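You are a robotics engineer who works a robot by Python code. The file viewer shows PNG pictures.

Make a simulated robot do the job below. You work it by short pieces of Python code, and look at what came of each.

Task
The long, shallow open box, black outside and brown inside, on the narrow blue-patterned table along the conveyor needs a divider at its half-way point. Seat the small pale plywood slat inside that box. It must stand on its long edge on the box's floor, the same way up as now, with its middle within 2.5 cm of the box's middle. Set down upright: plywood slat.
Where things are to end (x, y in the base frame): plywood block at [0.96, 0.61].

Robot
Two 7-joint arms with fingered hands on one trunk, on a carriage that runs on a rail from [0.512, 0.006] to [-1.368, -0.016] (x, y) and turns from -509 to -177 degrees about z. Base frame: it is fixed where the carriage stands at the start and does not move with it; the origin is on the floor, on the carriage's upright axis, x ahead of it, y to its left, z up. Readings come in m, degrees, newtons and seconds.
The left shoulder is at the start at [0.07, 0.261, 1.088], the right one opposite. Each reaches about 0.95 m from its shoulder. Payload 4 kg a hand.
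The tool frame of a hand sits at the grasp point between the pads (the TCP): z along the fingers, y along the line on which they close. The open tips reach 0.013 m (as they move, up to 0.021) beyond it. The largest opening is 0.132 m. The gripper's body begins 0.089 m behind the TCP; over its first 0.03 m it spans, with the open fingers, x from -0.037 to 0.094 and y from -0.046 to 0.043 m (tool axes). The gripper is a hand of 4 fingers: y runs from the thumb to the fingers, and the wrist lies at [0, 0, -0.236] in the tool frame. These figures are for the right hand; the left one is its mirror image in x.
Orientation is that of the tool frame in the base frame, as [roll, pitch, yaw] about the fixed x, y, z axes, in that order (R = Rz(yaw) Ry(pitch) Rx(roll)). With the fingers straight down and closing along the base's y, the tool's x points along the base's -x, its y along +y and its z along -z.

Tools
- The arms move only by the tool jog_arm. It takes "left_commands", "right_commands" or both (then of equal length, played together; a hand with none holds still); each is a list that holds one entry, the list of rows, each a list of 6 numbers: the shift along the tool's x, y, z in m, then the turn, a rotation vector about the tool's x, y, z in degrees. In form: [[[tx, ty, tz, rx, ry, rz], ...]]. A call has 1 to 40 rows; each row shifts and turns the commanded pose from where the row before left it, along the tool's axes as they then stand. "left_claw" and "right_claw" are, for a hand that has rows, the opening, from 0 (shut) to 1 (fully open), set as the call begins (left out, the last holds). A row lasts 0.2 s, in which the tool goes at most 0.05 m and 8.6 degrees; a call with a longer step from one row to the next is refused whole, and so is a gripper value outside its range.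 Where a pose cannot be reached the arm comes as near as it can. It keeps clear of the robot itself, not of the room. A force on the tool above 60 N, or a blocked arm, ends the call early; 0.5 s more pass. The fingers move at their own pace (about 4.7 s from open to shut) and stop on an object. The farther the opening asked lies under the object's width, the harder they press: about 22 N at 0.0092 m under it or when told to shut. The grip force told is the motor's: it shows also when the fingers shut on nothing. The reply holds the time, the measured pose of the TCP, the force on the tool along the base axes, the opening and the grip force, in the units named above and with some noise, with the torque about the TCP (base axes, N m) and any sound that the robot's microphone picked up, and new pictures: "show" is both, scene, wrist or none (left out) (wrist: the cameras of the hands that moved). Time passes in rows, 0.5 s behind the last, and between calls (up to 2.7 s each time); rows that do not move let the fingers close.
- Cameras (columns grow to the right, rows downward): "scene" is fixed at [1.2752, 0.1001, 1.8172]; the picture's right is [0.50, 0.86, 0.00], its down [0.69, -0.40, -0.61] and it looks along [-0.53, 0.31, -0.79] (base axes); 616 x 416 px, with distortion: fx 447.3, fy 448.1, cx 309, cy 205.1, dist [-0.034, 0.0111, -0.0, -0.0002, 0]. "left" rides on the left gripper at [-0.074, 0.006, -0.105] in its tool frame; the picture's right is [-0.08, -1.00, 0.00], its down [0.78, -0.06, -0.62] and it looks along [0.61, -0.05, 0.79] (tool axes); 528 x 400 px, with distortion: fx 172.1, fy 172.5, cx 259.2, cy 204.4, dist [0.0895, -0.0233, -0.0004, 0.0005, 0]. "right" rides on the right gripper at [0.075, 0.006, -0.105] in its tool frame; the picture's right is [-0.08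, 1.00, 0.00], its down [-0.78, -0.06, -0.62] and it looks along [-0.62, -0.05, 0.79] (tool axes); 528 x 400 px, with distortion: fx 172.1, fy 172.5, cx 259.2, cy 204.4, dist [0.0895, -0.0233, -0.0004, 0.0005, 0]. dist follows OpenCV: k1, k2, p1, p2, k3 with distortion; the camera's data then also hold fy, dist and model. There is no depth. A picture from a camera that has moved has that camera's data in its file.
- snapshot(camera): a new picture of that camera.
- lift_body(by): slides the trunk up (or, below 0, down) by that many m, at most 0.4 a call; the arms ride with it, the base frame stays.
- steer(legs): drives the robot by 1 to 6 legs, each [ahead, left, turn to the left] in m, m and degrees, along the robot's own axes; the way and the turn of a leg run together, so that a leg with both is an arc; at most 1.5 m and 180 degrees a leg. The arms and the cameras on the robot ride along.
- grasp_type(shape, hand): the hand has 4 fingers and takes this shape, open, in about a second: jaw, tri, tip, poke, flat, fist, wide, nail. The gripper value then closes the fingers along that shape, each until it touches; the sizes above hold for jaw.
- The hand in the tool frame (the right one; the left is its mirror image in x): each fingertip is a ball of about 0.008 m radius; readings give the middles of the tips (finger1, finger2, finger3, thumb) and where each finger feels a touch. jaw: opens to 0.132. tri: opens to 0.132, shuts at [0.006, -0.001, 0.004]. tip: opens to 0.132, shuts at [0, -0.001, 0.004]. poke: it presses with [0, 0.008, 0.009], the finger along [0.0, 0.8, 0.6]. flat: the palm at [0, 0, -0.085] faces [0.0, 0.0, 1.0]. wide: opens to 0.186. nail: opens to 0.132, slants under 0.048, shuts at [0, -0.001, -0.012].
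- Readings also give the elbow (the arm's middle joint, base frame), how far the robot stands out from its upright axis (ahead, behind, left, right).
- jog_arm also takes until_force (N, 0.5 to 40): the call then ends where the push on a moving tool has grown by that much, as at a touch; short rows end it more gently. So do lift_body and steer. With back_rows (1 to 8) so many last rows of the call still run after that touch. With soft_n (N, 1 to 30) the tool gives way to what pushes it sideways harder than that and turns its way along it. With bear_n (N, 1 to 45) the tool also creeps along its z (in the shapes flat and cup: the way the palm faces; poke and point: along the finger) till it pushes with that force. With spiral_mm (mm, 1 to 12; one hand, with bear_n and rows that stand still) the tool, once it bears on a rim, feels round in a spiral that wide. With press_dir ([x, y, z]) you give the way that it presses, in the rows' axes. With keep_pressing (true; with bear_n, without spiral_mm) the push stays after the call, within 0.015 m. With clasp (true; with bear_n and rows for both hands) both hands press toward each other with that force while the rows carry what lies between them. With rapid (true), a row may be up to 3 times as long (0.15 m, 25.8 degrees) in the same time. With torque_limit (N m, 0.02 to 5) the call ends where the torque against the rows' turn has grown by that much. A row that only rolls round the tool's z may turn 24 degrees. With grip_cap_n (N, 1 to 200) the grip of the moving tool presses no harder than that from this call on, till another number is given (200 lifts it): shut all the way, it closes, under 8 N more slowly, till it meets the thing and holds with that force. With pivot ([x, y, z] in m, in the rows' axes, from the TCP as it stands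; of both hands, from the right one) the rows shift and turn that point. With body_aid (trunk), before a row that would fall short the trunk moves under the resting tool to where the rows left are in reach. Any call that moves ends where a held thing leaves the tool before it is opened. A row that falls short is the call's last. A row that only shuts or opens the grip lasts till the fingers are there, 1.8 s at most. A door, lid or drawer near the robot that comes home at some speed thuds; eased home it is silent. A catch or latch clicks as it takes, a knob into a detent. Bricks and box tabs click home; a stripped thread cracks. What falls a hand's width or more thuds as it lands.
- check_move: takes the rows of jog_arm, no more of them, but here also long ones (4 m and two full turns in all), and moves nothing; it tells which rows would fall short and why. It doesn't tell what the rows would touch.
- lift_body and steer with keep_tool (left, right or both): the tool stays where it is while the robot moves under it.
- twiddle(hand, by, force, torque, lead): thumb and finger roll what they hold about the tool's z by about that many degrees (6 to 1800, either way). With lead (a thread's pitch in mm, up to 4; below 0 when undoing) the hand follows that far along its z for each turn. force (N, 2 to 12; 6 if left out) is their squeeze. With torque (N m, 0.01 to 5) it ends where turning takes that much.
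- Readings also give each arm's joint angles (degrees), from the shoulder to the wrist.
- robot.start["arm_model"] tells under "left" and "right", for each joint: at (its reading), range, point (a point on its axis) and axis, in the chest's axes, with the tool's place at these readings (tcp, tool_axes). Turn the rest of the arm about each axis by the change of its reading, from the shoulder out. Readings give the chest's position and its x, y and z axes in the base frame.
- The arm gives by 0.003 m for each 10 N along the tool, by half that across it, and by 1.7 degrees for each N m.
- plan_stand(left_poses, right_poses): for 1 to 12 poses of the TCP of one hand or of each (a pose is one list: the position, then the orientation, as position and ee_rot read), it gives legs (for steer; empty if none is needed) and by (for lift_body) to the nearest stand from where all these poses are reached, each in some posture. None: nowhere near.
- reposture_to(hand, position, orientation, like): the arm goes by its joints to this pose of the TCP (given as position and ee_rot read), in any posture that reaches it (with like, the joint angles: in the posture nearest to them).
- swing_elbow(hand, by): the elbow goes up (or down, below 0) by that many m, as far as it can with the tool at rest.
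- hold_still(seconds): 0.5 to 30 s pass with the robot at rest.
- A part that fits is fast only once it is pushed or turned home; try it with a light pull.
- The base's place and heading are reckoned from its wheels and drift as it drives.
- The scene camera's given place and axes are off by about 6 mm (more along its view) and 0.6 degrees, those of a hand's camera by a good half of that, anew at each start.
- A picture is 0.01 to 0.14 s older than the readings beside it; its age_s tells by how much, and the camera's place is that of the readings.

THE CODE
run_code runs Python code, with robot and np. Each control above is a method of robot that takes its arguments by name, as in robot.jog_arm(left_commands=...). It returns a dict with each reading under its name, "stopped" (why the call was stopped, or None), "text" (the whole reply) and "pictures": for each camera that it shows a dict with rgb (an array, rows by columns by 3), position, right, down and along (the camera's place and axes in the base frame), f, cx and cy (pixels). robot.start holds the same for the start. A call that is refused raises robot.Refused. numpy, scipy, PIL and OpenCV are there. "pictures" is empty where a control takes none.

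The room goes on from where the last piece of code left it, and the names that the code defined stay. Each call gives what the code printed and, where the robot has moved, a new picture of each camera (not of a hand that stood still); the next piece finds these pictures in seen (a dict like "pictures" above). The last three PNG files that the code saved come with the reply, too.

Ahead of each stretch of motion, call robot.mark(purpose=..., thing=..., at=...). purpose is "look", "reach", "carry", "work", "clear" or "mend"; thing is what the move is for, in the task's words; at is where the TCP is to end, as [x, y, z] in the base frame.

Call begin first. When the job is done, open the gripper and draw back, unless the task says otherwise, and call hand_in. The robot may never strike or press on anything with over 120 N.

Request:
begin()

```text
The code runs in /workdir/runs/start0.
clock: 0.0
left_position: [0.4021, 0.4824, 1.1939]
left_ee_rot: [180.0, 0.0, 180.0]
left_ft_force: [0.2, 0.8, 0.6]
left_ft_torque: [0.03, -0.03, 0.0]
left_opening: 0.1321
left_grasp_force: 0.0
left_shape: jaw
left_fingertips: [[-0.0226, 0.0743, 0.0051], [0.0004, 0.0737, 0.0052], [0.0235, 0.0745, 0.0052], [-0.0004, -0.0765, 0.0049]]
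left_joint angles: [0.2, 125.8, 17.8, 85.3, -53.9, 107.4, -83.3]
left_elbow: [0.0963, 0.5571, 1.312]
right_position: [0.6714, -0.0044, 1.1158]
right_ee_rot: [180.0, 0.0, 179.9]
right_ft_force: [0.5, -0.5, -0.1]
right_ft_torque: [-0.03, -0.02, -0.03]
right_opening: 0.132
right_grasp_force: 0.0
right_shape: jaw
right_fingertips: [[0.0236, 0.0735, 0.0048], [0.0007, 0.0744, 0.0048], [-0.0223, 0.0735, 0.0053], [-0.0002, -0.0742, 0.0036]]
right_joint angles: [113.7, -13.7, -107.3, 5.5, -64.7, 110.7, 110.3]
right_elbow: [0.3992, -0.141, 1.2222]
trunk travel left (down, up): [-0.565, 0.375]
robot x, y, heading: [-0.0004, -0.0021, -0.1]
stands out: [0.744, 1.579, 0.635, 0.33]
chest position: [0.0001, 0.0004, 1.0878]
chest axes: [[1.0, 0.0, 0.0], [0.0, 1.0, 0.0], [0.0, 0.0, 1.0]]
at 0 s; pictures: scene, right, left
```

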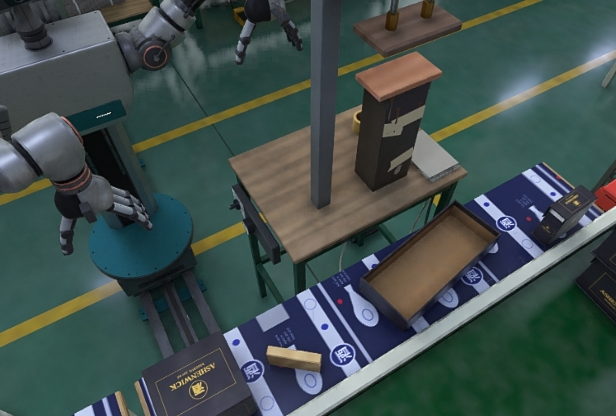

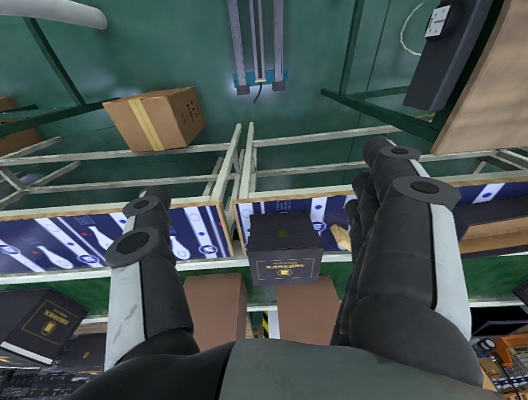

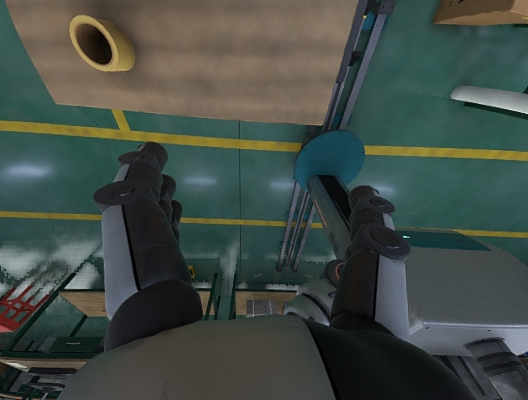

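```python
import json, cv2
from PIL import Image
s=robot.start
for k,v in s.items():
    if k not in('pictures','text'): print(k, v)
for k,p in s['pictures'].items():
    print(k,{a:(b if a!='rgb' else b.shape) for a,b in p.items()})
def up(rgb,box,sc,name):
    x0,y0,x1,y1=box
    im=cv2.resize(rgb[y0:y1,x0:x1],None,fx=sc,fy=sc,interpolation=cv2.INTER_CUBIC)
    Image.fromarray(im).save(name)
P0=s['pictures']
up(P0['scene']['rgb'],(0,0,616,416),2.5,'s.png')
up(P0['scene']['rgb'],(240,300,360,400),9,'slat.png')
up(P0['scene']['rgb'],(340,185,520,345),6,'box.png')
```

```text
stopped None
clock 0.0
left_position [0.4021, 0.4824, 1.1939]
left_ee_rot [180.0, 0.0, 180.0]
left_ft_force [0.2, 0.8, 0.6]
left_ft_torque [0.03, -0.03, 0.0]
left_opening 0.1321
left_grasp_force 0.0
left_shape jaw
left_fingertips [[-0.0226, 0.0743, 0.0051], [0.0004, 0.0737, 0.0052], [0.0235, 0.0745, 0.0052], [-0.0004, -0.0765, 0.0049]]
left_joint angles [0.2, 125.8, 17.8, 85.3, -53.9, 107.4, -83.3]
left_elbow [0.0963, 0.5571, 1.312]
right_position [0.6714, -0.0044, 1.1158]
right_ee_rot [180.0, 0.0, 179.9]
right_ft_force [0.5, -0.5, -0.1]
right_ft_torque [-0.03, -0.02, -0.03]
right_opening 0.132
right_grasp_force 0.0
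right_shape jaw
right_fingertips [[0.0236, 0.0735, 0.0048], [0.0007, 0.0744, 0.0048], [-0.0223, 0.0735, 0.0053], [-0.0002, -0.0742, 0.0036]]
right_joint angles [113.7, -13.7, -107.3, 5.5, -64.7, 110.7, 110.3]
right_elbow [0.3992, -0.141, 1.2222]
trunk travel left (down, up) [-0.565, 0.375]
robot x, y, heading [-0.0004, -0.0021, -0.1]
stands out [0.744, 1.579, 0.635, 0.33]
chest position [0.0001, 0.0004, 1.0878]
chest axes [[1.0, 0.0, 0.0], [0.0, 1.0, 0.0], [0.0, 0.0, 1.0]]
arm_model {'left': {'at': [0.23, 125.8, 17.78, 85.29, -53.91, 107.37, -83.25], 'range': [[-66.0, 170.0], [-23.0, 147.0], [-147.0, 147.0], [2.0, 144.0], [-164.0, 164.0], [-115.0, 115.0], [-172.0, 172.0]], 'point': [[0.07, 0.1879, 0.0], [0.07, 0.261, 0.0], [0.0697, 0.3517, 0.0654], [0.0989, 0.5576, 0.2258], [0.1966, 0.5716, 0.275], [0.402, 0.4823, 0.3421], [0.402, 0.4823, 0.2871]], 'axis': [[0.0, -1.0, 0.0], [1.0, 0.0, 0.0041], [0.0024, -0.8111, -0.5849], [0.3085, 0.557, -0.7711], [-0.9478, 0.1114, -0.2987], [0.1167, 0.9932, 0.0001], [-0.0001, -0.0001, 1.0]], 'slides': [False, False, False, False, False, False, False], 'tcp': [0.402, 0.4823, 0.1058], 'tool_axes': [[-1.0, -0.0008, -0.0001], [-0.0008, 1.0, 0.0001], [0.0001, 0.0001, -1.0]]}, 'right': {'at': [113.73, -13.65, -107.33, 5.46, -64.74, 110.75, 110.32], 'range': [[-66.0, 170.0], [-23.0, 147.0], [-147.0, 147.0], [2.0, 144.0], [-164.0, 164.0], [-115.0, 115.0], [-172.0, 172.0]], 'point': [[0.07, -0.1879, 0.0], [0.07, -0.261, 0.0], [0.1695, -0.2347, 0.0437], [0.3988, -0.144, 0.1343], [0.4969, -0.1381, 0.1843], [0.6716, -0.0047, 0.264], [0.6716, -0.0047, 0.209]], 'axis': [[0.0, -1.0, 0.0], [0.4024, 0.0, -0.9155], [0.8896, 0.236, 0.391], [-0.4485, 0.2894, 0.8457], [0.8774, 0.3232, 0.3547], [-0.3457, 0.9383, 0.0001], [0.0004, 0.0002, -1.0]], 'slides': [False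, False, False, False, False, False, False], 'tcp': [0.6717, -0.0047, 0.0276], 'tool_axes': [[-1.0, 0.0016, -0.0004], [0.0016, 1.0, 0.0002], [0.0004, 0.0002, -1.0]]}}
scene {'position': array([1.2752, 0.1001, 1.8172]), 'right': array([0.5022, 0.8648, 0.    ]), 'down': array([ 0.685 , -0.3978, -0.6104]), 'along': array([-0.5279,  0.3065, -0.7921]), 'f': 447.3, 'cx': 309.0, 'cy': 205.1, 'fy': 448.1, 'dist': array([-0.034 ,  0.0111, -0.    , -0.0002,  0.    ]), 'model': 'radial', 'age_s': 0.109, 'rgb': (416, 616, 3)}
right {'position': array([5.959e-01, 9.000e-04, 1.221e+00]), 'right': array([0.0782, 0.997 , 0.0017]), 'down': array([ 0.785 , -0.0627,  0.6162]), 'along': array([ 0.6144, -0.0468, -0.7876]), 'f': 172.1, 'cx': 259.2, 'cy': 204.4, 'fy': 172.5, 'dist': array([ 0.0895, -0.0233, -0.0004,  0.0005,  0.    ]), 'model': 'radial', 'age_s': 0.046, 'rgb': (400, 528, 3)}
left {'position': array([0.4765, 0.488 , 1.2971]), 'right': array([ 8.050e-02, -9.967e-01, -4.000e-04]), 'down': array([-0.7847, -0.0635,  0.6167]), 'along': array([-0.6147, -0.0494, -0.7872]), 'f': 172.1, 'cx': 259.2, 'cy': 204.4, 'fy': 172.5, 'dist': array([ 0.0895, -0.0233, -0.0004,  0.0005,  0.    ]), 'model': 'radial', 'age_s': 0.039, 'rgb': (400, 528, 3)}
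at 0 s; pictures: s.png, slat.png, box.png
```

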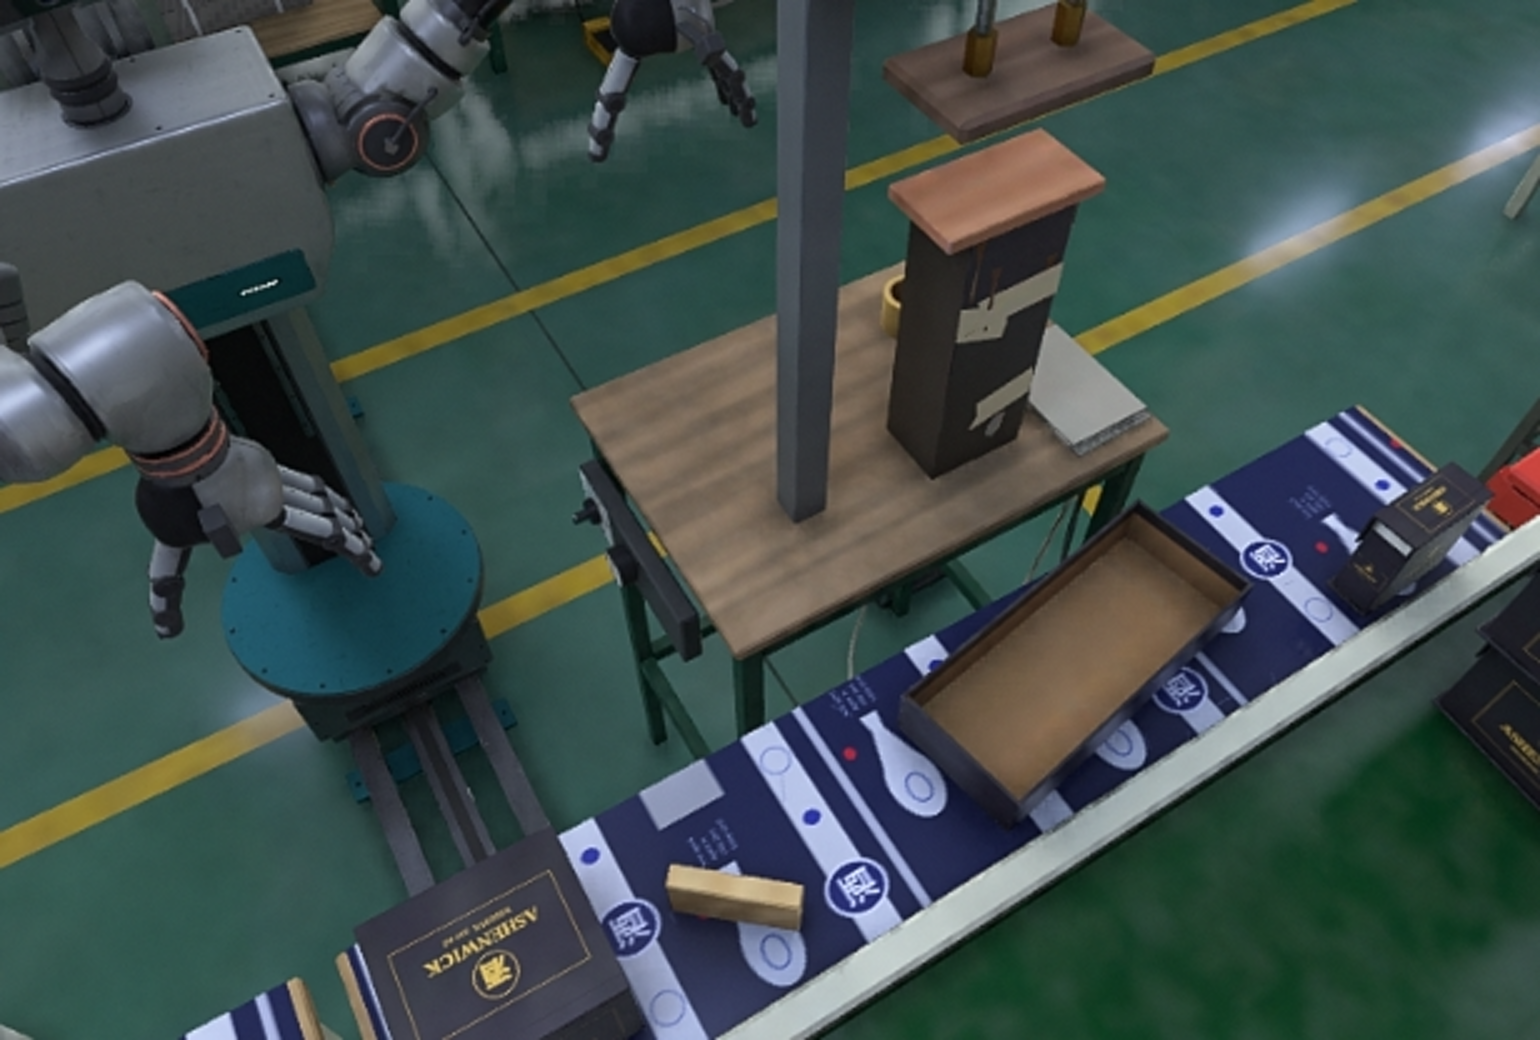

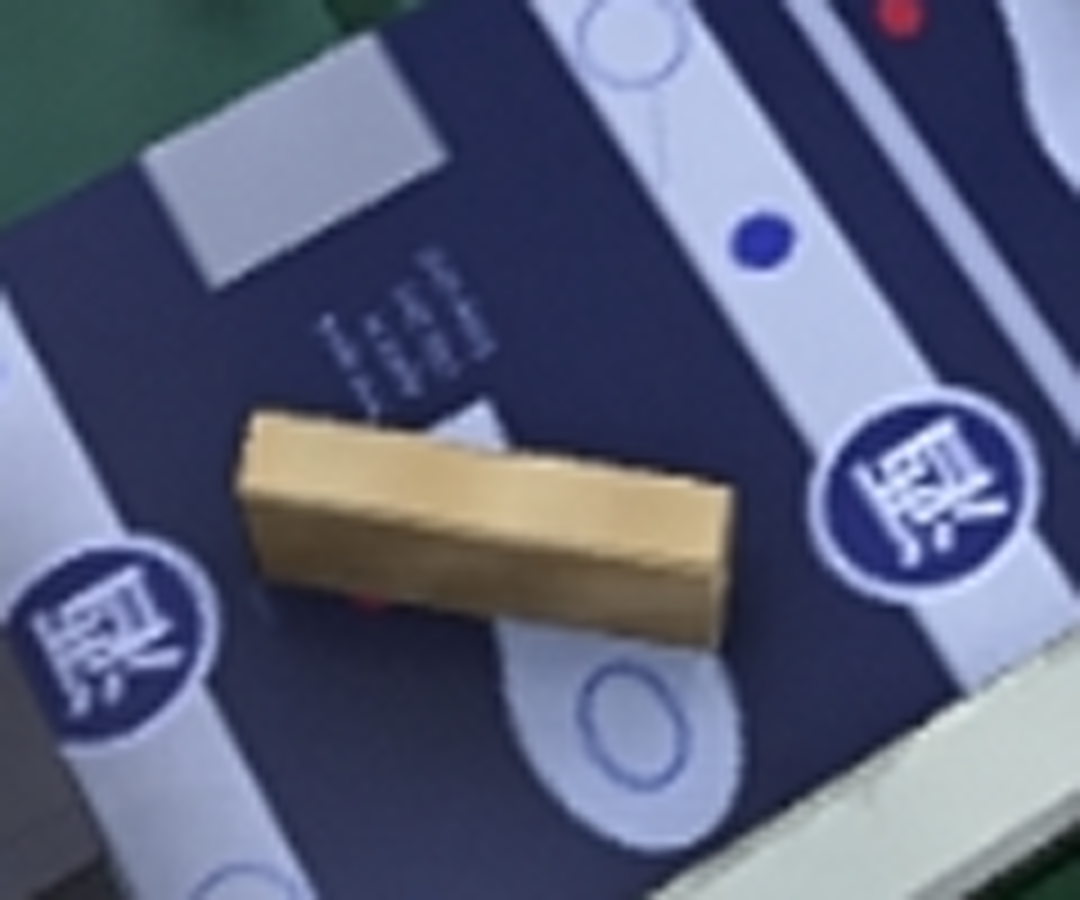

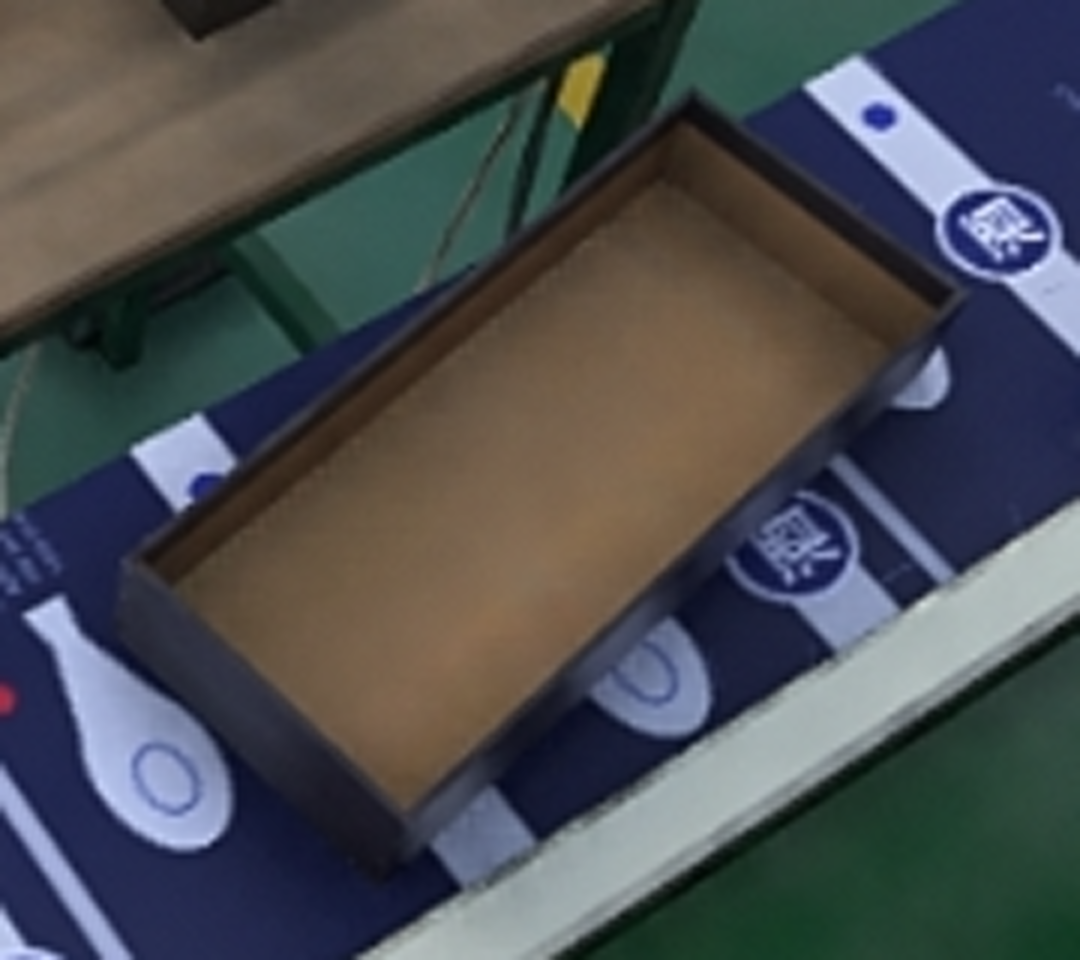

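```python
up(P0['right']['rgb'],(220,170,380,300),7,'r1.png')
up(P0['right']['rgb'],(400,130,528,290),7,'r2.png')
up(P0['scene']['rgb'],(90,290,290,416),6,'s1.png')
```

```text
at 0 s; pictures: r1.png, r2.png, s1.png
```

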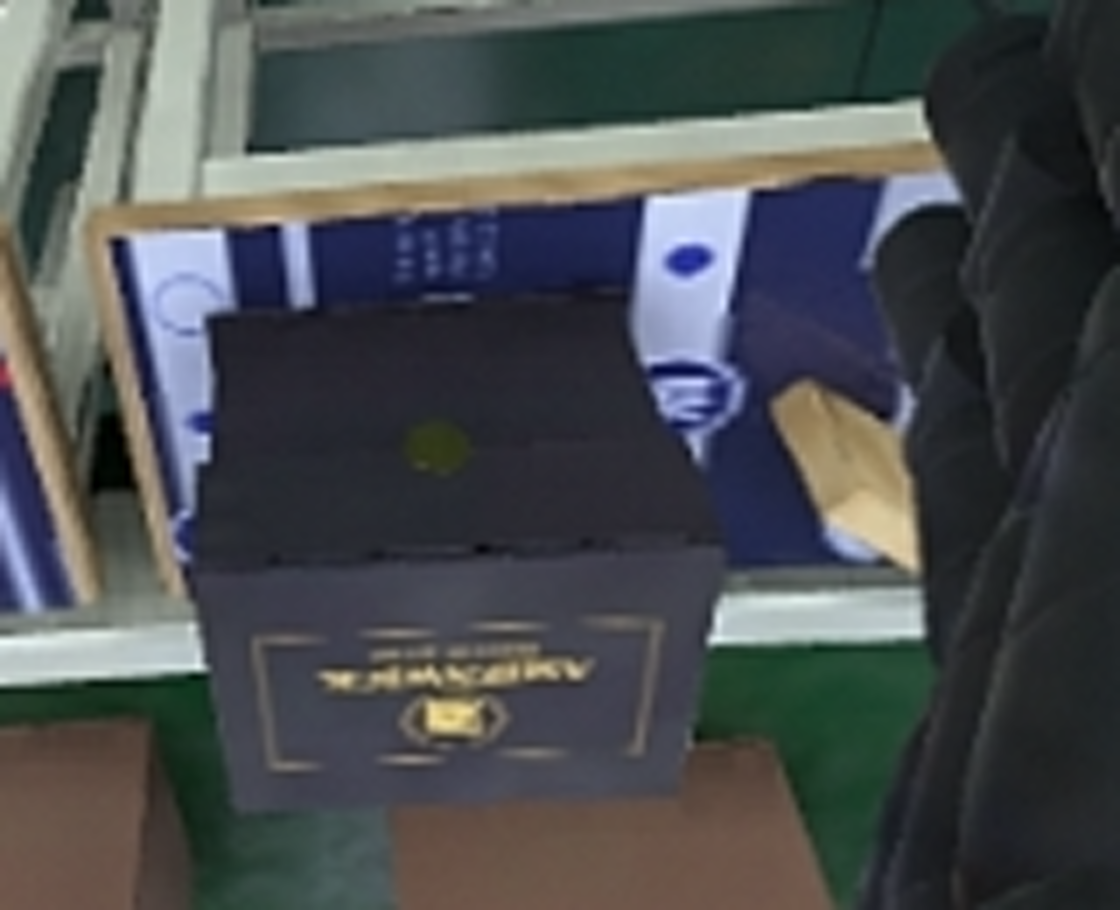

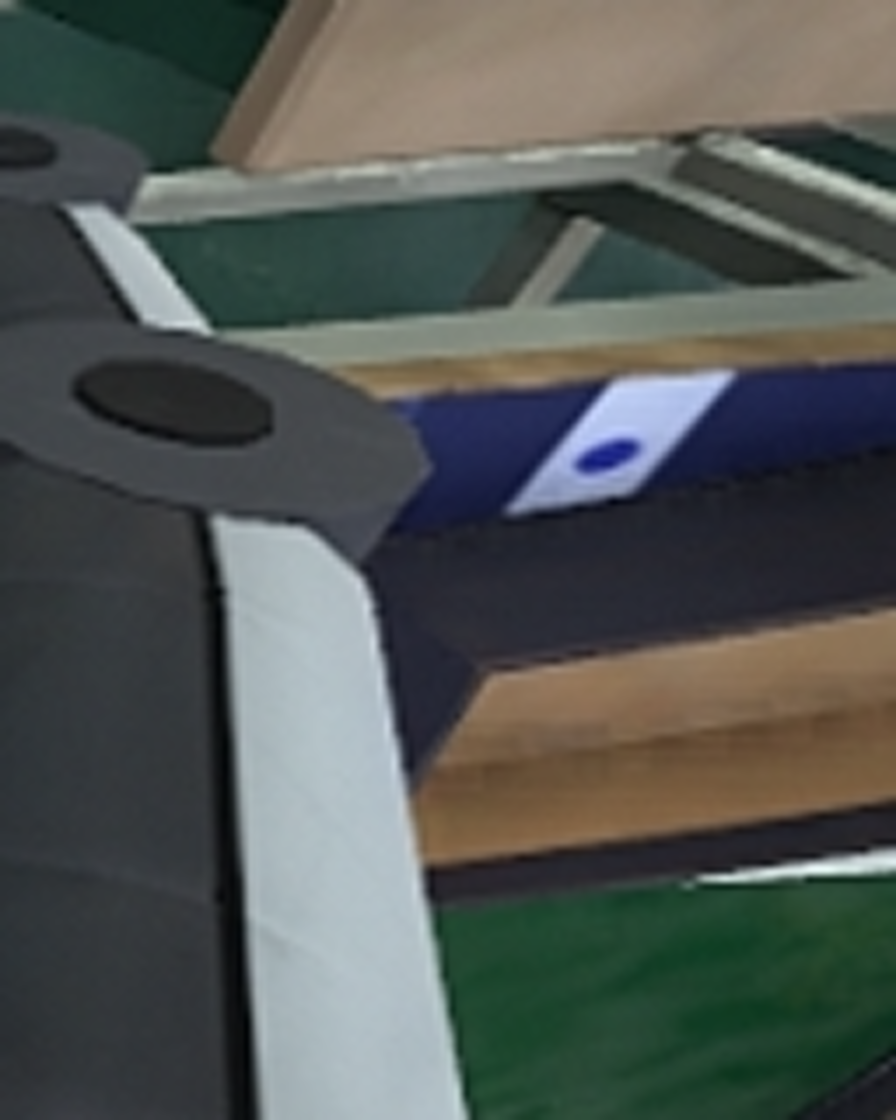

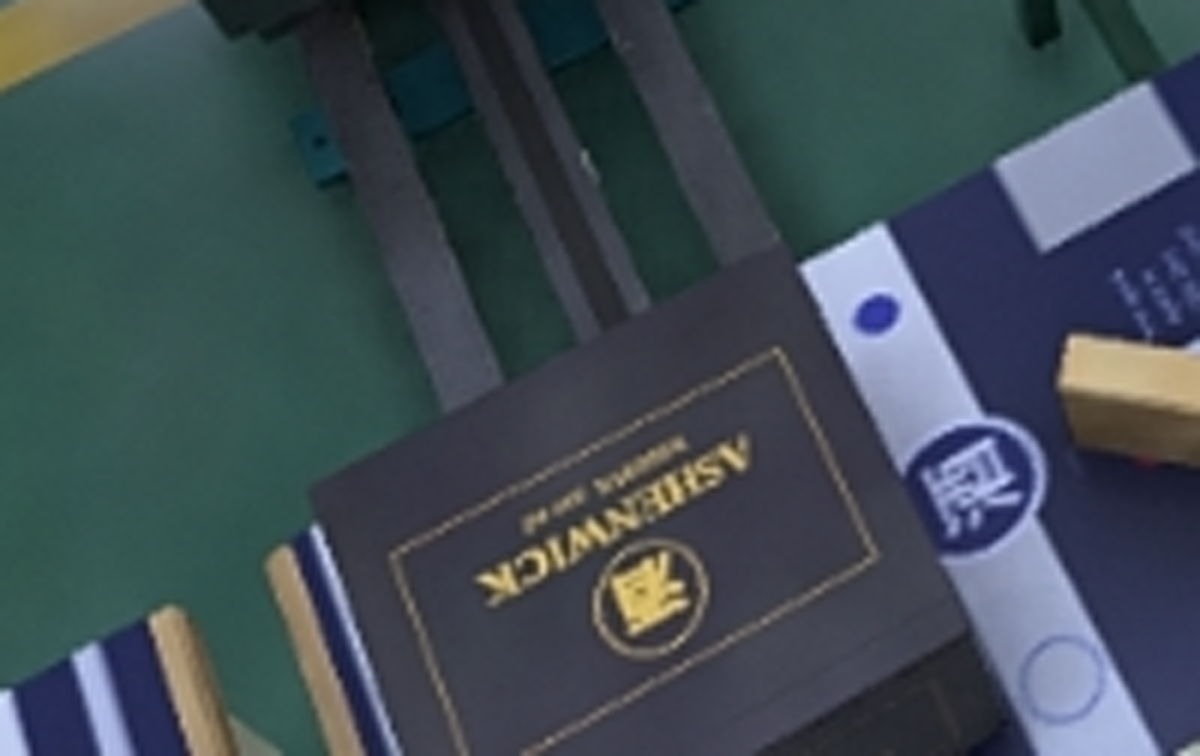

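```python
def K(p): return np.array([[p['f'],0,p['cx']],[0,p.get('fy',p['f']),p['cy']],[0,0,1.]])
def Rc(p): return np.stack([p['right'],p['down'],p['along']],1)
def ray(p,uv):
    n=cv2.undistortPointsIter(np.array([[uv]],float),K(p),np.array(p['dist'],float),None,None,(3,100,1e-9))[0,0]
    d=Rc(p)@np.array([n[0],n[1],1.]); return np.array(p['position']),d/np.linalg.norm(d)
def proj(p,X):
    X=np.atleast_2d(X).astype(float); c=(X-p['position'])@Rc(p)
    return cv2.projectPoints(c,np.zeros(3),np.zeros(3),K(p),np.array(p['dist'],float))[0][:,0]
def tri(obs):
    A=np.zeros((3,3));b=np.zeros(3);rs=[ray(p,uv) for p,uv in obs]
    for o,d in rs:
        M=np.eye(3)-np.outer(d,d);A+=M;b+=M@o
    X=np.linalg.solve(A,b)
    return X,[float(np.linalg.norm(np.cross(X-o,d))) for o,d in rs]
def onz(p,uv,z):
    o,d=ray(p,uv); return o+d*(z-o[2])/d[2]
def U(x0,y0,sc): return lambda a,b:(x0+(a+.5)/sc-.5,y0+(b+.5)/sc-.5)
S=P0['scene'];Rr=P0['right'];L=P0['left']
r1=U(220,170,7);r2=U(400,130,7);s1=U(90,290,6);sl=U(240,300,9);bx=U(340,185,6);sf=U(0,0,2.5)
np.set_printoptions(precision=4,suppress=True)
for n,a,b in [('dot',s1(876,313),r1(688,260)),('stripe corner',s1(885,222),r1(750,192)),('dot2',bx(210,490),r2(607,455)),('st2a',bx(131,446),r2(615,378)),('st2b',bx(198,414),r2(738,373)),('logo',s1(650,598),r1(455,717)),('cartonNL',s1(783,238),r1(724,545)),('cartonNR',s1(310,490),r1(192,570)),('cartonFL',s1(970,628),r1(680,795)),('gold',s1(779,346),r1(662,622)),('gold2',s1(391,555),r1(255,637)),('slat top',sl(255,411),r1(866,490)),('slat top2',sl(237,487),r1(824,517)),('slat bot',sl(268,580),r1(772,402)),('wood table corner',sf(738,650),r2(243,167))]:
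    print(n,*tri([(S,a),(Rr,b)]))
```

```text
dot [0.8888 0.1361 0.8699] [0.0050368639025415865, 0.0050368639025415675]
stripe corner [0.8592 0.1535 0.8699] [0.0049782516857816905, 0.004978251685781755]
dot2 [0.8852 0.51   0.8671] [0.0016820575377536364, 0.0016820575377536873]
st2a [0.8532 0.4928 0.8678] [0.0027253627443642606, 0.0027253627443644193]
st2b [0.8539 0.5259 0.8687] [0.0015087147931728089, 0.0015087147931729945]
logo [0.9833 0.0365 0.9915] [0.004796896986619179, 0.004796896986619172]
cartonNL [0.9    0.1156 0.9894] [0.004781793726363298, 0.004781793726363187]
cartonNR [ 0.9    -0.0431  0.9892] [0.005722126984457573, 0.005722126984457567]
cartonFL [1.0387 0.1165 0.9915] [0.003519803591419426, 0.003519803591419444]
gold [0.933  0.1003 0.9922] [0.0047530954805817295, 0.0047530954805816645]
gold2 [ 0.9323 -0.027   0.9917] [0.005309620936883288, 0.005309620936883241]
slat top [0.952  0.1886 0.9284] [0.003751908832398951, 0.003751908832398919]
slat top2 [0.9656 0.1769 0.9288] [0.004068163528674653, 0.004068163528674633]
slat bot [0.9678 0.1786 0.8686] [0.004193078153942814, 0.00419307815394274]
wood table corner [0.7714 0.3506 0.8629] [0.004167276919266198, 0.004167276919266244]
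at 0 s; pictures: none, as the robot has not moved
```

```python
for z in (0.92,0.928):
    c=np.array([onz(S,sl(*q),z) for q in [(255,411),(237,487),(724,570),(734,487)]]);print(z,c,c.mean(0),np.linalg.norm(c-np.roll(c,1,0),axis=1), np.degrees(np.arctan2(*(c[2]+c[3]-c[0]-c[1])[1::-1])))
print('bot',[onz(S,sl(*q),.868) for q in [(268,580),(718,650)]])
for z in (0.92,0.93,0.94,0.95):
    c=np.array([onz(S,bx(*q),z) for q in [(122,560),(408,838),(968,292),(696,88)]]);print(z,c,c.mean(0),np.linalg.norm(c-np.roll(c,1,0),axis=1), np.degrees(np.arctan2(*(c[2]+c[3]-c[0]-c[1])[1::-1])))
print('box bottom',[onz(S,bx(*q),.868) for q in [(118,635),(385,882),(660,180)]])
print('post',[onz(S,sf(*q),.865) for q in [(778,503),(797,522),(826,511)]])
print('wood table',[onz(S,sf(*q),.865) for q in [(572,398),(738,650),(1168,430)]])
print('tower',[onz(S,sf(*q),.865) for q in [(888,430),(934,477),(1018,439)]])
print('rail',[onz(S,sf(*q),.9) for q in [(735,1040),(1540,525),(815,1040)]])
```

```text
0.92 [[0.9475 0.1931 0.92  ]
 [0.9611 0.1816 0.92  ]
 [1.0319 0.2668 0.92  ]
 [1.0171 0.2783 0.92  ]] [0.9894 0.2299 0.92  ] [0.11   0.0177 0.1108 0.0188] 50.48713736209157
0.928 [[0.9504 0.1922 0.928 ]
 [0.9639 0.1809 0.928 ]
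 [1.0341 0.2653 0.928 ]
 [1.0194 0.2767 0.928 ]] [0.9919 0.2288 0.928 ] [0.109  0.0176 0.1098 0.0186] 50.48713736209153
bot [array([0.9662, 0.1827, 0.868 ]), array([1.033 , 0.2657, 0.868 ])]
0.92 [[0.9137 0.4427 0.92  ]
 [1.0555 0.4681 0.92  ]
 [0.986  0.8073 0.92  ]
 [0.8499 0.7823 0.92  ]] [0.9513 0.6251 0.92  ] [0.3456 0.1441 0.3463 0.1384] 101.10596453231653
0.93 [[0.9177 0.4388 0.93  ]
 [1.0579 0.464  0.93  ]
 [0.9892 0.7994 0.93  ]
 [0.8546 0.7747 0.93  ]] [0.9549 0.6192 0.93  ] [0.3417 0.1425 0.3424 0.1368] 101.10596453231652
0.94 [[0.9217 0.435  0.94  ]
 [1.0604 0.4599 0.94  ]
 [0.9925 0.7915 0.94  ]
 [0.8594 0.7671 0.94  ]] [0.9585 0.6134 0.94  ] [0.3379 0.1408 0.3386 0.1353] 101.10596453231653
0.95 [[0.9258 0.4312 0.95  ]
 [1.0628 0.4558 0.95  ]
 [0.9957 0.7836 0.95  ]
 [0.8641 0.7595 0.95  ]] [0.9621 0.6075 0.95  ] [0.334  0.1392 0.3347 0.1338] 101.10596453231653
box bottom [array([0.9192, 0.4427, 0.868 ]), array([1.052 , 0.4716, 0.868 ]), array([0.8567, 0.7731, 0.868 ])]
post [array([0.6308, 0.4802, 0.865 ]), array([0.6632, 0.4848, 0.865 ]), array([0.6662, 0.5194, 0.865 ])]
wood table [array([0.3752, 0.3505, 0.865 ]), array([0.7695, 0.3536, 0.865 ]), array([0.7635, 0.9203, 0.865 ])]
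tower [array([0.6025, 0.6421, 0.865 ]), array([0.6858, 0.6475, 0.865 ]), array([0.688 , 0.7624, 0.865 ])]
rail [array([1.0877, 0.1751, 0.9   ]), array([1.0783, 1.1384, 0.9   ]), array([1.1185, 0.228 , 0.9   ])]
at 0 s; pictures: none, as the robot has not moved
```

```python
from scipy.spatial.transform import Rotation as Ro
g=[0.992,0.229,0.91,180,0,180+50.5-360]; pl=[0.958,0.612,0.915,180,0,191-360]
gu=g[:2]+[1.03]+g[3:]; pu=pl[:2]+[1.03]+pl[3:]
for nm,ps in [('grasp',[g,gu]),('place',[pl,pu]),('all',[g,gu,pl,pu])]:
    for h in('right','left'):
        try:
            r=robot.plan_stand(**{h+'_poses':ps}); print(nm,h,r['text'])
        except Exception as e: print(nm,h,e)
```

```text
grasp right legs: [[0.4544, 0.0054, 0.0], [0.0, 0.0, 30.0]]
by: 0.0
grasp left legs: [[0.3705, 0.0044, 0.0]]
by: 0.0
place right legs: [[0.5097, 0.0061, 0.0], [0.0, 0.0, 90.0]]
by: 0.1
place left legs: [[0.4383, 0.0052, 0.0]]
by: 0.1
all right legs: [[0.5097, 0.0061, 0.0], [0.0, 0.0, 90.0]]
by: 0.1
all left legs: [[0.4383, 0.0052, 0.0]]
by: 0.1
at 0 s; pictures: scene
```

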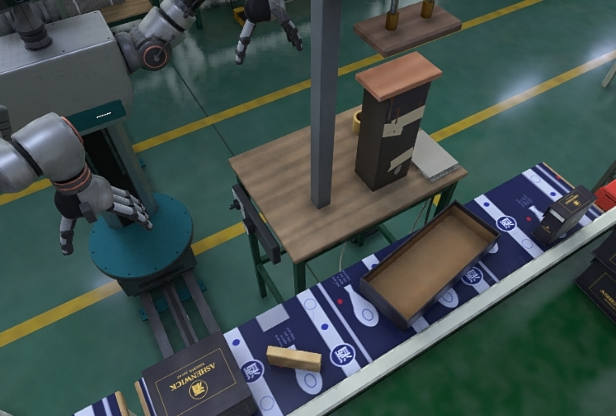

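```python
from scipy.optimize import least_squares
AM=s['arm_model']
def fk(h,q):
    m=AM[h];R=np.eye(3);t=np.zeros(3);pts=[]
    for i in range(7):
        p=np.array(m['point'][i]);a=np.array(m['axis'][i]);a=a/np.linalg.norm(a)
        pts.append(R@p+t)
        Ri=Ro.from_rotvec(a*np.radians(q[i]-m['at'][i])).as_matrix()
        t=R@(p-Ri@p)+t;R=R@Ri
    return R@np.array(m['tcp'])+t,R@np.array(m['tool_axes']).T,np.array(pts)
def Rz(a): return Ro.from_euler('z',a,degrees=True).as_matrix()
def Rt(yaw): return Ro.from_euler('xyz',[180,0,180+yaw],degrees=True).as_matrix()
def ik(h,P,Rm,stand,q0,w=2e-4):
    d,th,lz=stand;C=np.array([d,d*0.0117,1.088+lz]);B=Rz(th)
    Pl=B.T@(np.array(P)-C);Rl=B.T@Rm;rg=np.array(AM[h]['range'])
    def f(q):
        p,R,_=fk(h,q);return np.r_[(p-Pl)*10,Ro.from_matrix(R@Rl.T).as_rotvec()*3,w*(q-q0)]
    r=least_squares(f,np.clip(q0,rg[:,0]+.1,rg[:,1]-.1),bounds=(rg[:,0],rg[:,1]))
    p,R,pts=fk(h,r.x)
    return r.x,np.linalg.norm(r.fun[:6]),pts@B.T+C
q0=np.array(AM['right']['at'])
pts=fk('right',q0)[2];print('sh-wr',np.linalg.norm(pts[5]-pts[1]),np.linalg.norm(pts[3]-pts[1]),np.linalg.norm(pts[5]-pts[3]))
G=np.array([0.992,0.229,0.91]);PL=np.array([0.958,0.612,0.915]);upv=np.array([0,0,.11])
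np.set_printoptions(precision=3,suppress=True,linewidth=160)
for st1,st2 in [((.5,80,0),(.5,80,0)),((.5,80,.15),(.5,80,.15)),((.36,20,0),(.5,78,0)),((.5,25,0),(.5,78,0)),((.3,34,0),(.51,72,0)),((.3,34,.15),(.51,72,.15))]:
    print(st1,st2);q=q0
    for P,y,st in [(G+upv,50.5,st1),(G,50.5,st1),(G+upv,50.5,st1),(PL+upv,11,st2),(PL,11,st2)]:
        q,e,pp=ik('right',P,Rt(y),st,q);print('  ',q.round(0),round(e,4),'elbow',pp[3])
```

```text
sh-wr 0.7052008579121269 0.37394508955192873 0.332635566348519
(0.5, 80, 0) (0.5, 80, 0)
   [ 79.  93. -49. 122. -72. 115. 152.] 0.0013 elbow [ 1.138 -0.03   1.108]
   [ 72. 101. -64. 128. -82.  95. 148.] 0.0 elbow [ 1.128 -0.072  1.115]
   [ 79.  93. -49. 122. -72. 115. 152.] 0.0001 elbow [ 1.138 -0.03   1.108]
   [  95.   35.  -64.   50. -106.  115.  172.] 0.0151 elbow [1.01  0.312 1.13 ]
   [  75.   34.  -43.   60. -123.  115.  172.] 0.0002 elbow [1.012 0.307 1.029]
(0.5, 80, 0.15) (0.5, 80, 0.15)
   [ 111.  101. -105.  129.  -89.   97.  148.] 0.0002 elbow [ 1.129 -0.071  1.215]
   [ 103.   99. -118.  127. -101.   79.  149.] 0.0 elbow [ 1.13  -0.065  1.216]
   [ 111.  101. -105.  129.  -89.   97.  148.] 0.0 elbow [ 1.129 -0.071  1.216]
   [ 113.   35. -136.   61.  -56.   73.  172.] 0.0004 elbow [1.013 0.293 1.341]
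   [ 102.   34. -137.   59.  -57.   63.  172.] 0.0 elbow [1.011 0.311 1.284]
(0.36, 20, 0) (0.5, 78, 0)
   [ 109.   -1. -104.   34.  -67.   98.   94.] 0.0001 elbow [ 0.834 -0.058  1.201]
   [ 101.    2. -106.   43.  -71.   87.   99.] 0.0 elbow [ 0.855 -0.074  1.151]
   [ 109.   -1. -104.   34.  -68.   98.   94.] 0.0 elbow [ 0.834 -0.058  1.201]
   [ 114.   32. -113.   48.  -68.   96.  170.] 0.0001 elbow [1.001 0.286 1.213]
   [ 111.   33. -127.   56.  -61.   81.  172.] 0.0002 elbow [1.012 0.286 1.189]
(0.5, 25, 0) (0.5, 78, 0)
   [113.  13. -99.  75. -67.  93. 126.] 0.0001 elbow [ 1.006 -0.102  1.229]
   [ 105.   13. -103.   80.  -74.   83.  129.] 0.0 elbow [ 1.023 -0.1    1.177]
   [113.  13. -99.  75. -67.  93. 126.] 0.0 elbow [ 1.006 -0.102  1.229]
   [ 113.   32. -110.   48.  -70.   97.  171.] 0.0 elbow [1.003 0.287 1.208]
   [ 111.   33. -127.   56.  -61.   81.  172.] 0.0002 elbow [1.012 0.286 1.189]
(0.3, 34, 0) (0.51, 72, 0)
   [ 110.   20. -107.   44.  -70.   97.   96.] 0.0001 elbow [ 0.842 -0.063  1.204]
   [ 102.   23. -108.   51.  -73.   87.  100.] 0.0 elbow [ 0.859 -0.075  1.155]
   [ 110.   20. -107.   44.  -70.   97.   96.] 0.0 elbow [ 0.842 -0.063  1.204]
   [ 111.   20. -111.   38.  -67.   97.  167.] 0.0001 elbow [0.98  0.285 1.206]
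   [ 104.   24. -112.   46.  -70.   87.  171.] 0.0 elbow [1.004 0.283 1.159]
(0.3, 34, 0.15) (0.51, 72, 0.15)
   [  99.   23. -109.   52.  -73.   83.  100.] 0.0001 elbow [ 0.861 -0.075  1.286]
   [  90.   22. -111.   50.  -76.   74.  100.] 0.0 elbow [ 0.862 -0.065  1.228]
   [  99.   23. -109.   52.  -74.   83.  100.] 0.0 elbow [ 0.861 -0.075  1.286]
   [ 101.   24. -114.   48.  -70.   83.  171.] 0.0001 elbow [1.006 0.285 1.292]
   [  91.   23. -115.   45.  -71.   74.  171.] 0.0 elbow [1.002 0.293 1.233]
at 0 s; pictures: none, as the robot has not moved
```

```python
def Rm(e): return Ro.from_euler('xyz',e,degrees=True).as_matrix()
def rows_of(p,R,poses):
    out=[];p=np.array(p,float)
    for P,Q in poses:
        out.append([float(v) for v in np.r_[R.T@(P-p),Ro.from_matrix(R.T@Q).as_rotvec(degrees=True)]]);p=np.array(P,float);R=Q
    return out
def rel(P,y,st):
    d,th=st;return Rz(-th)@(P-np.array([d,d*.0117,0])),Rt(y-th)
for st2 in[(.508,66),(.508,68),(.508,70),(.508,73)]:
    st1=(.32,30)
    ps=[rel(G+upv,50.5,st1),rel(G,50.5,st1),rel(G+upv*.4,50.5,st1),rel(PL+upv,11,st2),rel(PL,11,st2),rel(PL,7,st2),rel(PL+[0,.015,0],11,st2),rel(PL+upv*1.3,11,st2)]
    rw=rows_of(s['right_position'],Rm(s['right_ee_rot']),ps)
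    print(st2,robot.check_move(right_commands=[rw])['text'])
for z in(1.13,1.17): print('tower top',[onz(S,sf(*q),z) for q in [(888,187),(950,243),(1105,178),(1040,128)]])
for z in(1.25,1.28): print('plate',[onz(S,sf(*q),z) for q in [(884,63),(962,126),(1155,55)]])
print('ctl box',tri([(S,sf(695,608)),(Rr,(441,113))]))
```

```text
(0.508, 66) every row is in reach
right fingertips at the last pose, as now bent (base frame): [[0.784, -0.103, 1.052], [0.798, -0.122, 1.052], [0.811, -0.141, 1.052], [0.676, -0.208, 1.053]]
(0.508, 68) every row is in reach
right fingertips at the last pose, as now bent (base frame): [[0.78, -0.131, 1.052], [0.793, -0.15, 1.052], [0.805, -0.169, 1.052], [0.668, -0.231, 1.053]]
(0.508, 70) every row is in reach
right fingertips at the last pose, as now bent (base frame): [[0.775, -0.158, 1.052], [0.787, -0.178, 1.052], [0.799, -0.197, 1.052], [0.659, -0.254, 1.053]]
(0.508, 73) every row is in reach
right fingertips at the last pose, as now bent (base frame): [[0.766, -0.198, 1.052], [0.777, -0.219, 1.052], [0.788, -0.239, 1.052], [0.645, -0.289, 1.053]]
tower top [array([0.518, 0.673, 1.13 ]), array([0.62 , 0.676, 1.13 ]), array([0.615, 0.873, 1.13 ]), array([0.513, 0.871, 1.13 ])]
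tower top [array([0.562, 0.64 , 1.17 ]), array([0.658, 0.642, 1.17 ]), array([0.653, 0.828, 1.17 ]), array([0.557, 0.826, 1.17 ])]
plate [array([0.49 , 0.676, 1.25 ]), array([0.609, 0.679, 1.25 ]), array([0.605, 0.908, 1.25 ])]
plate [array([0.531, 0.645, 1.28 ]), array([0.645, 0.648, 1.28 ]), array([0.641, 0.865, 1.28 ])]
ctl box (array([0.698, 0.339, 0.846]), [0.006205783277648058, 0.006205783277648019])
at 0 s; pictures: scene
```

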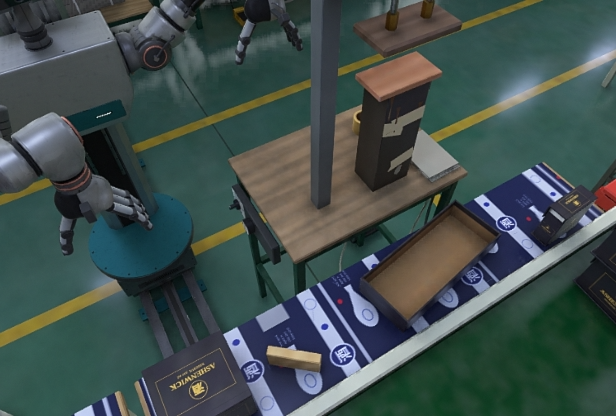

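```python
def leg(dist,head,turn):
    ph=np.radians(turn);k=(ph/2)/np.sin(ph/2) if turn else 1
    a=np.radians(0.67-head)-ph/2
    return [float(dist*k*np.cos(a)),float(dist*k*np.sin(a)),float(turn)]
robot.mark(purpose='reach',thing='plywood slat',at=[0.877,0.345,1.116])
r=robot.steer(legs=[leg(0.30,0,31)]);print(r['text'])
```

```text
clock: 2.6
left_position: [0.3853, 0.6238, 1.1921]
left_ee_rot: [-180.0, -0.1, -148.4]
left_ft_force: [0.5, 0.4, -0.1]
left_ft_torque: [0.0, 0.01, -0.02]
left_opening: 0.1321
left_grasp_force: 0.1
left_shape: jaw
left_fingertips: [[-0.0226, 0.0743, 0.0051], [0.0004, 0.0737, 0.0052], [0.0235, 0.0745, 0.0052], [-0.0004, -0.0765, 0.0049]]
left_joint angles: [0.2, 125.8, 17.8, 85.3, -53.9, 107.4, -83.3]
left_elbow: [0.0909, 0.529, 1.3145]
right_position: [0.8717, 0.3504, 1.1161]
right_ee_rot: [180.0, 0.0, -148.6]
right_ft_force: [-0.1, 0.0, -0.5]
right_ft_torque: [0.03, 0.01, 0.0]
right_opening: 0.132
right_grasp_force: 0.1
right_shape: jaw
right_fingertips: [[0.0236, 0.0735, 0.0048], [0.0007, 0.0744, 0.0048], [-0.0223, 0.0735, 0.0053], [-0.0002, -0.0742, 0.0036]]
right_joint angles: [113.7, -13.7, -107.3, 5.5, -64.7, 110.8, 110.3]
right_elbow: [0.7118, 0.0876, 1.2231]
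trunk travel left (down, up): [-0.565, 0.375]
robot x, y, heading: [0.2972, 0.0044, 31.5]
stands out: [0.743, 1.671, 1.066, 0.33]
chest position: [0.2958, 0.004, 1.0889]
chest axes: [[0.8523, 0.523, 0.0006], [-0.523, 0.8523, 0.0001], [-0.0004, -0.0004, 1.0]]
at 3 s; pictures: scene, right, left
```

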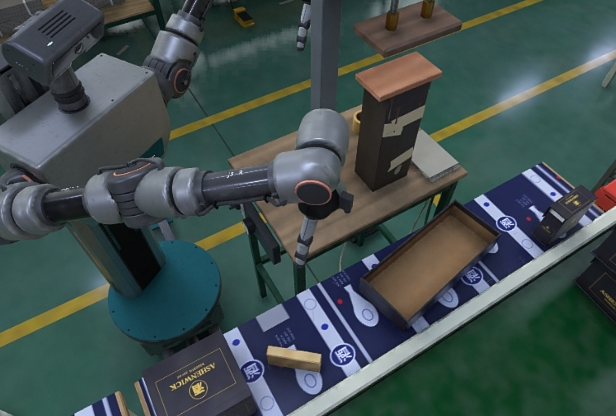

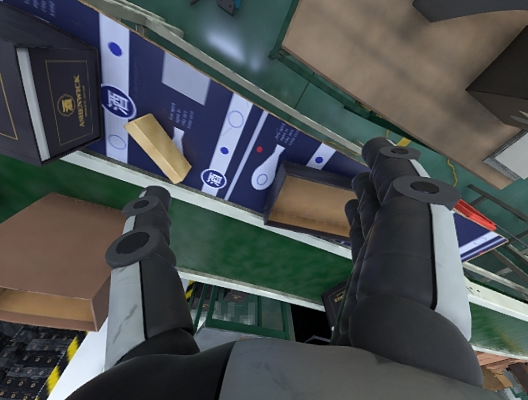

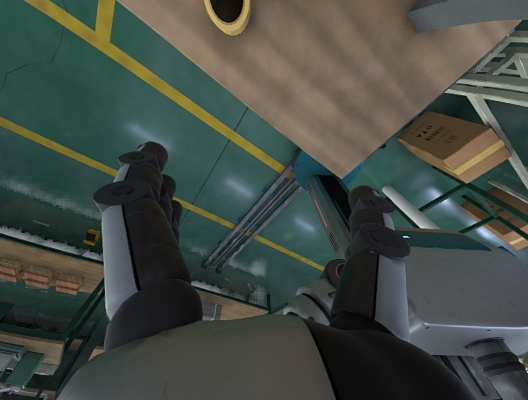

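```python
P1=dict(seen);R1=P1['right'];print({a:b for a,b in R1.items() if a!='rgb'})
up(R1['rgb'],(95,85,235,200),8,'a.png')
up(R1['rgb'],(245,130,375,255),8,'b.png')
up(R1['rgb'],(0,0,260,200),4,'c.png')
```

```text
{'position': array([0.805, 0.314, 1.22 ]), 'right': array([-0.454,  0.891,  0.   ]), 'down': array([0.701, 0.357, 0.617]), 'along': array([ 0.55 ,  0.28 , -0.787]), 'f': 172.1, 'cx': 259.2, 'cy': 204.4, 'fy': 172.5, 'dist': array([ 0.089, -0.023, -0.   ,  0.001,  0.   ]), 'model': 'radial', 'age_s': 0.018}
at 3 s; pictures: a.png, b.png, c.png
```

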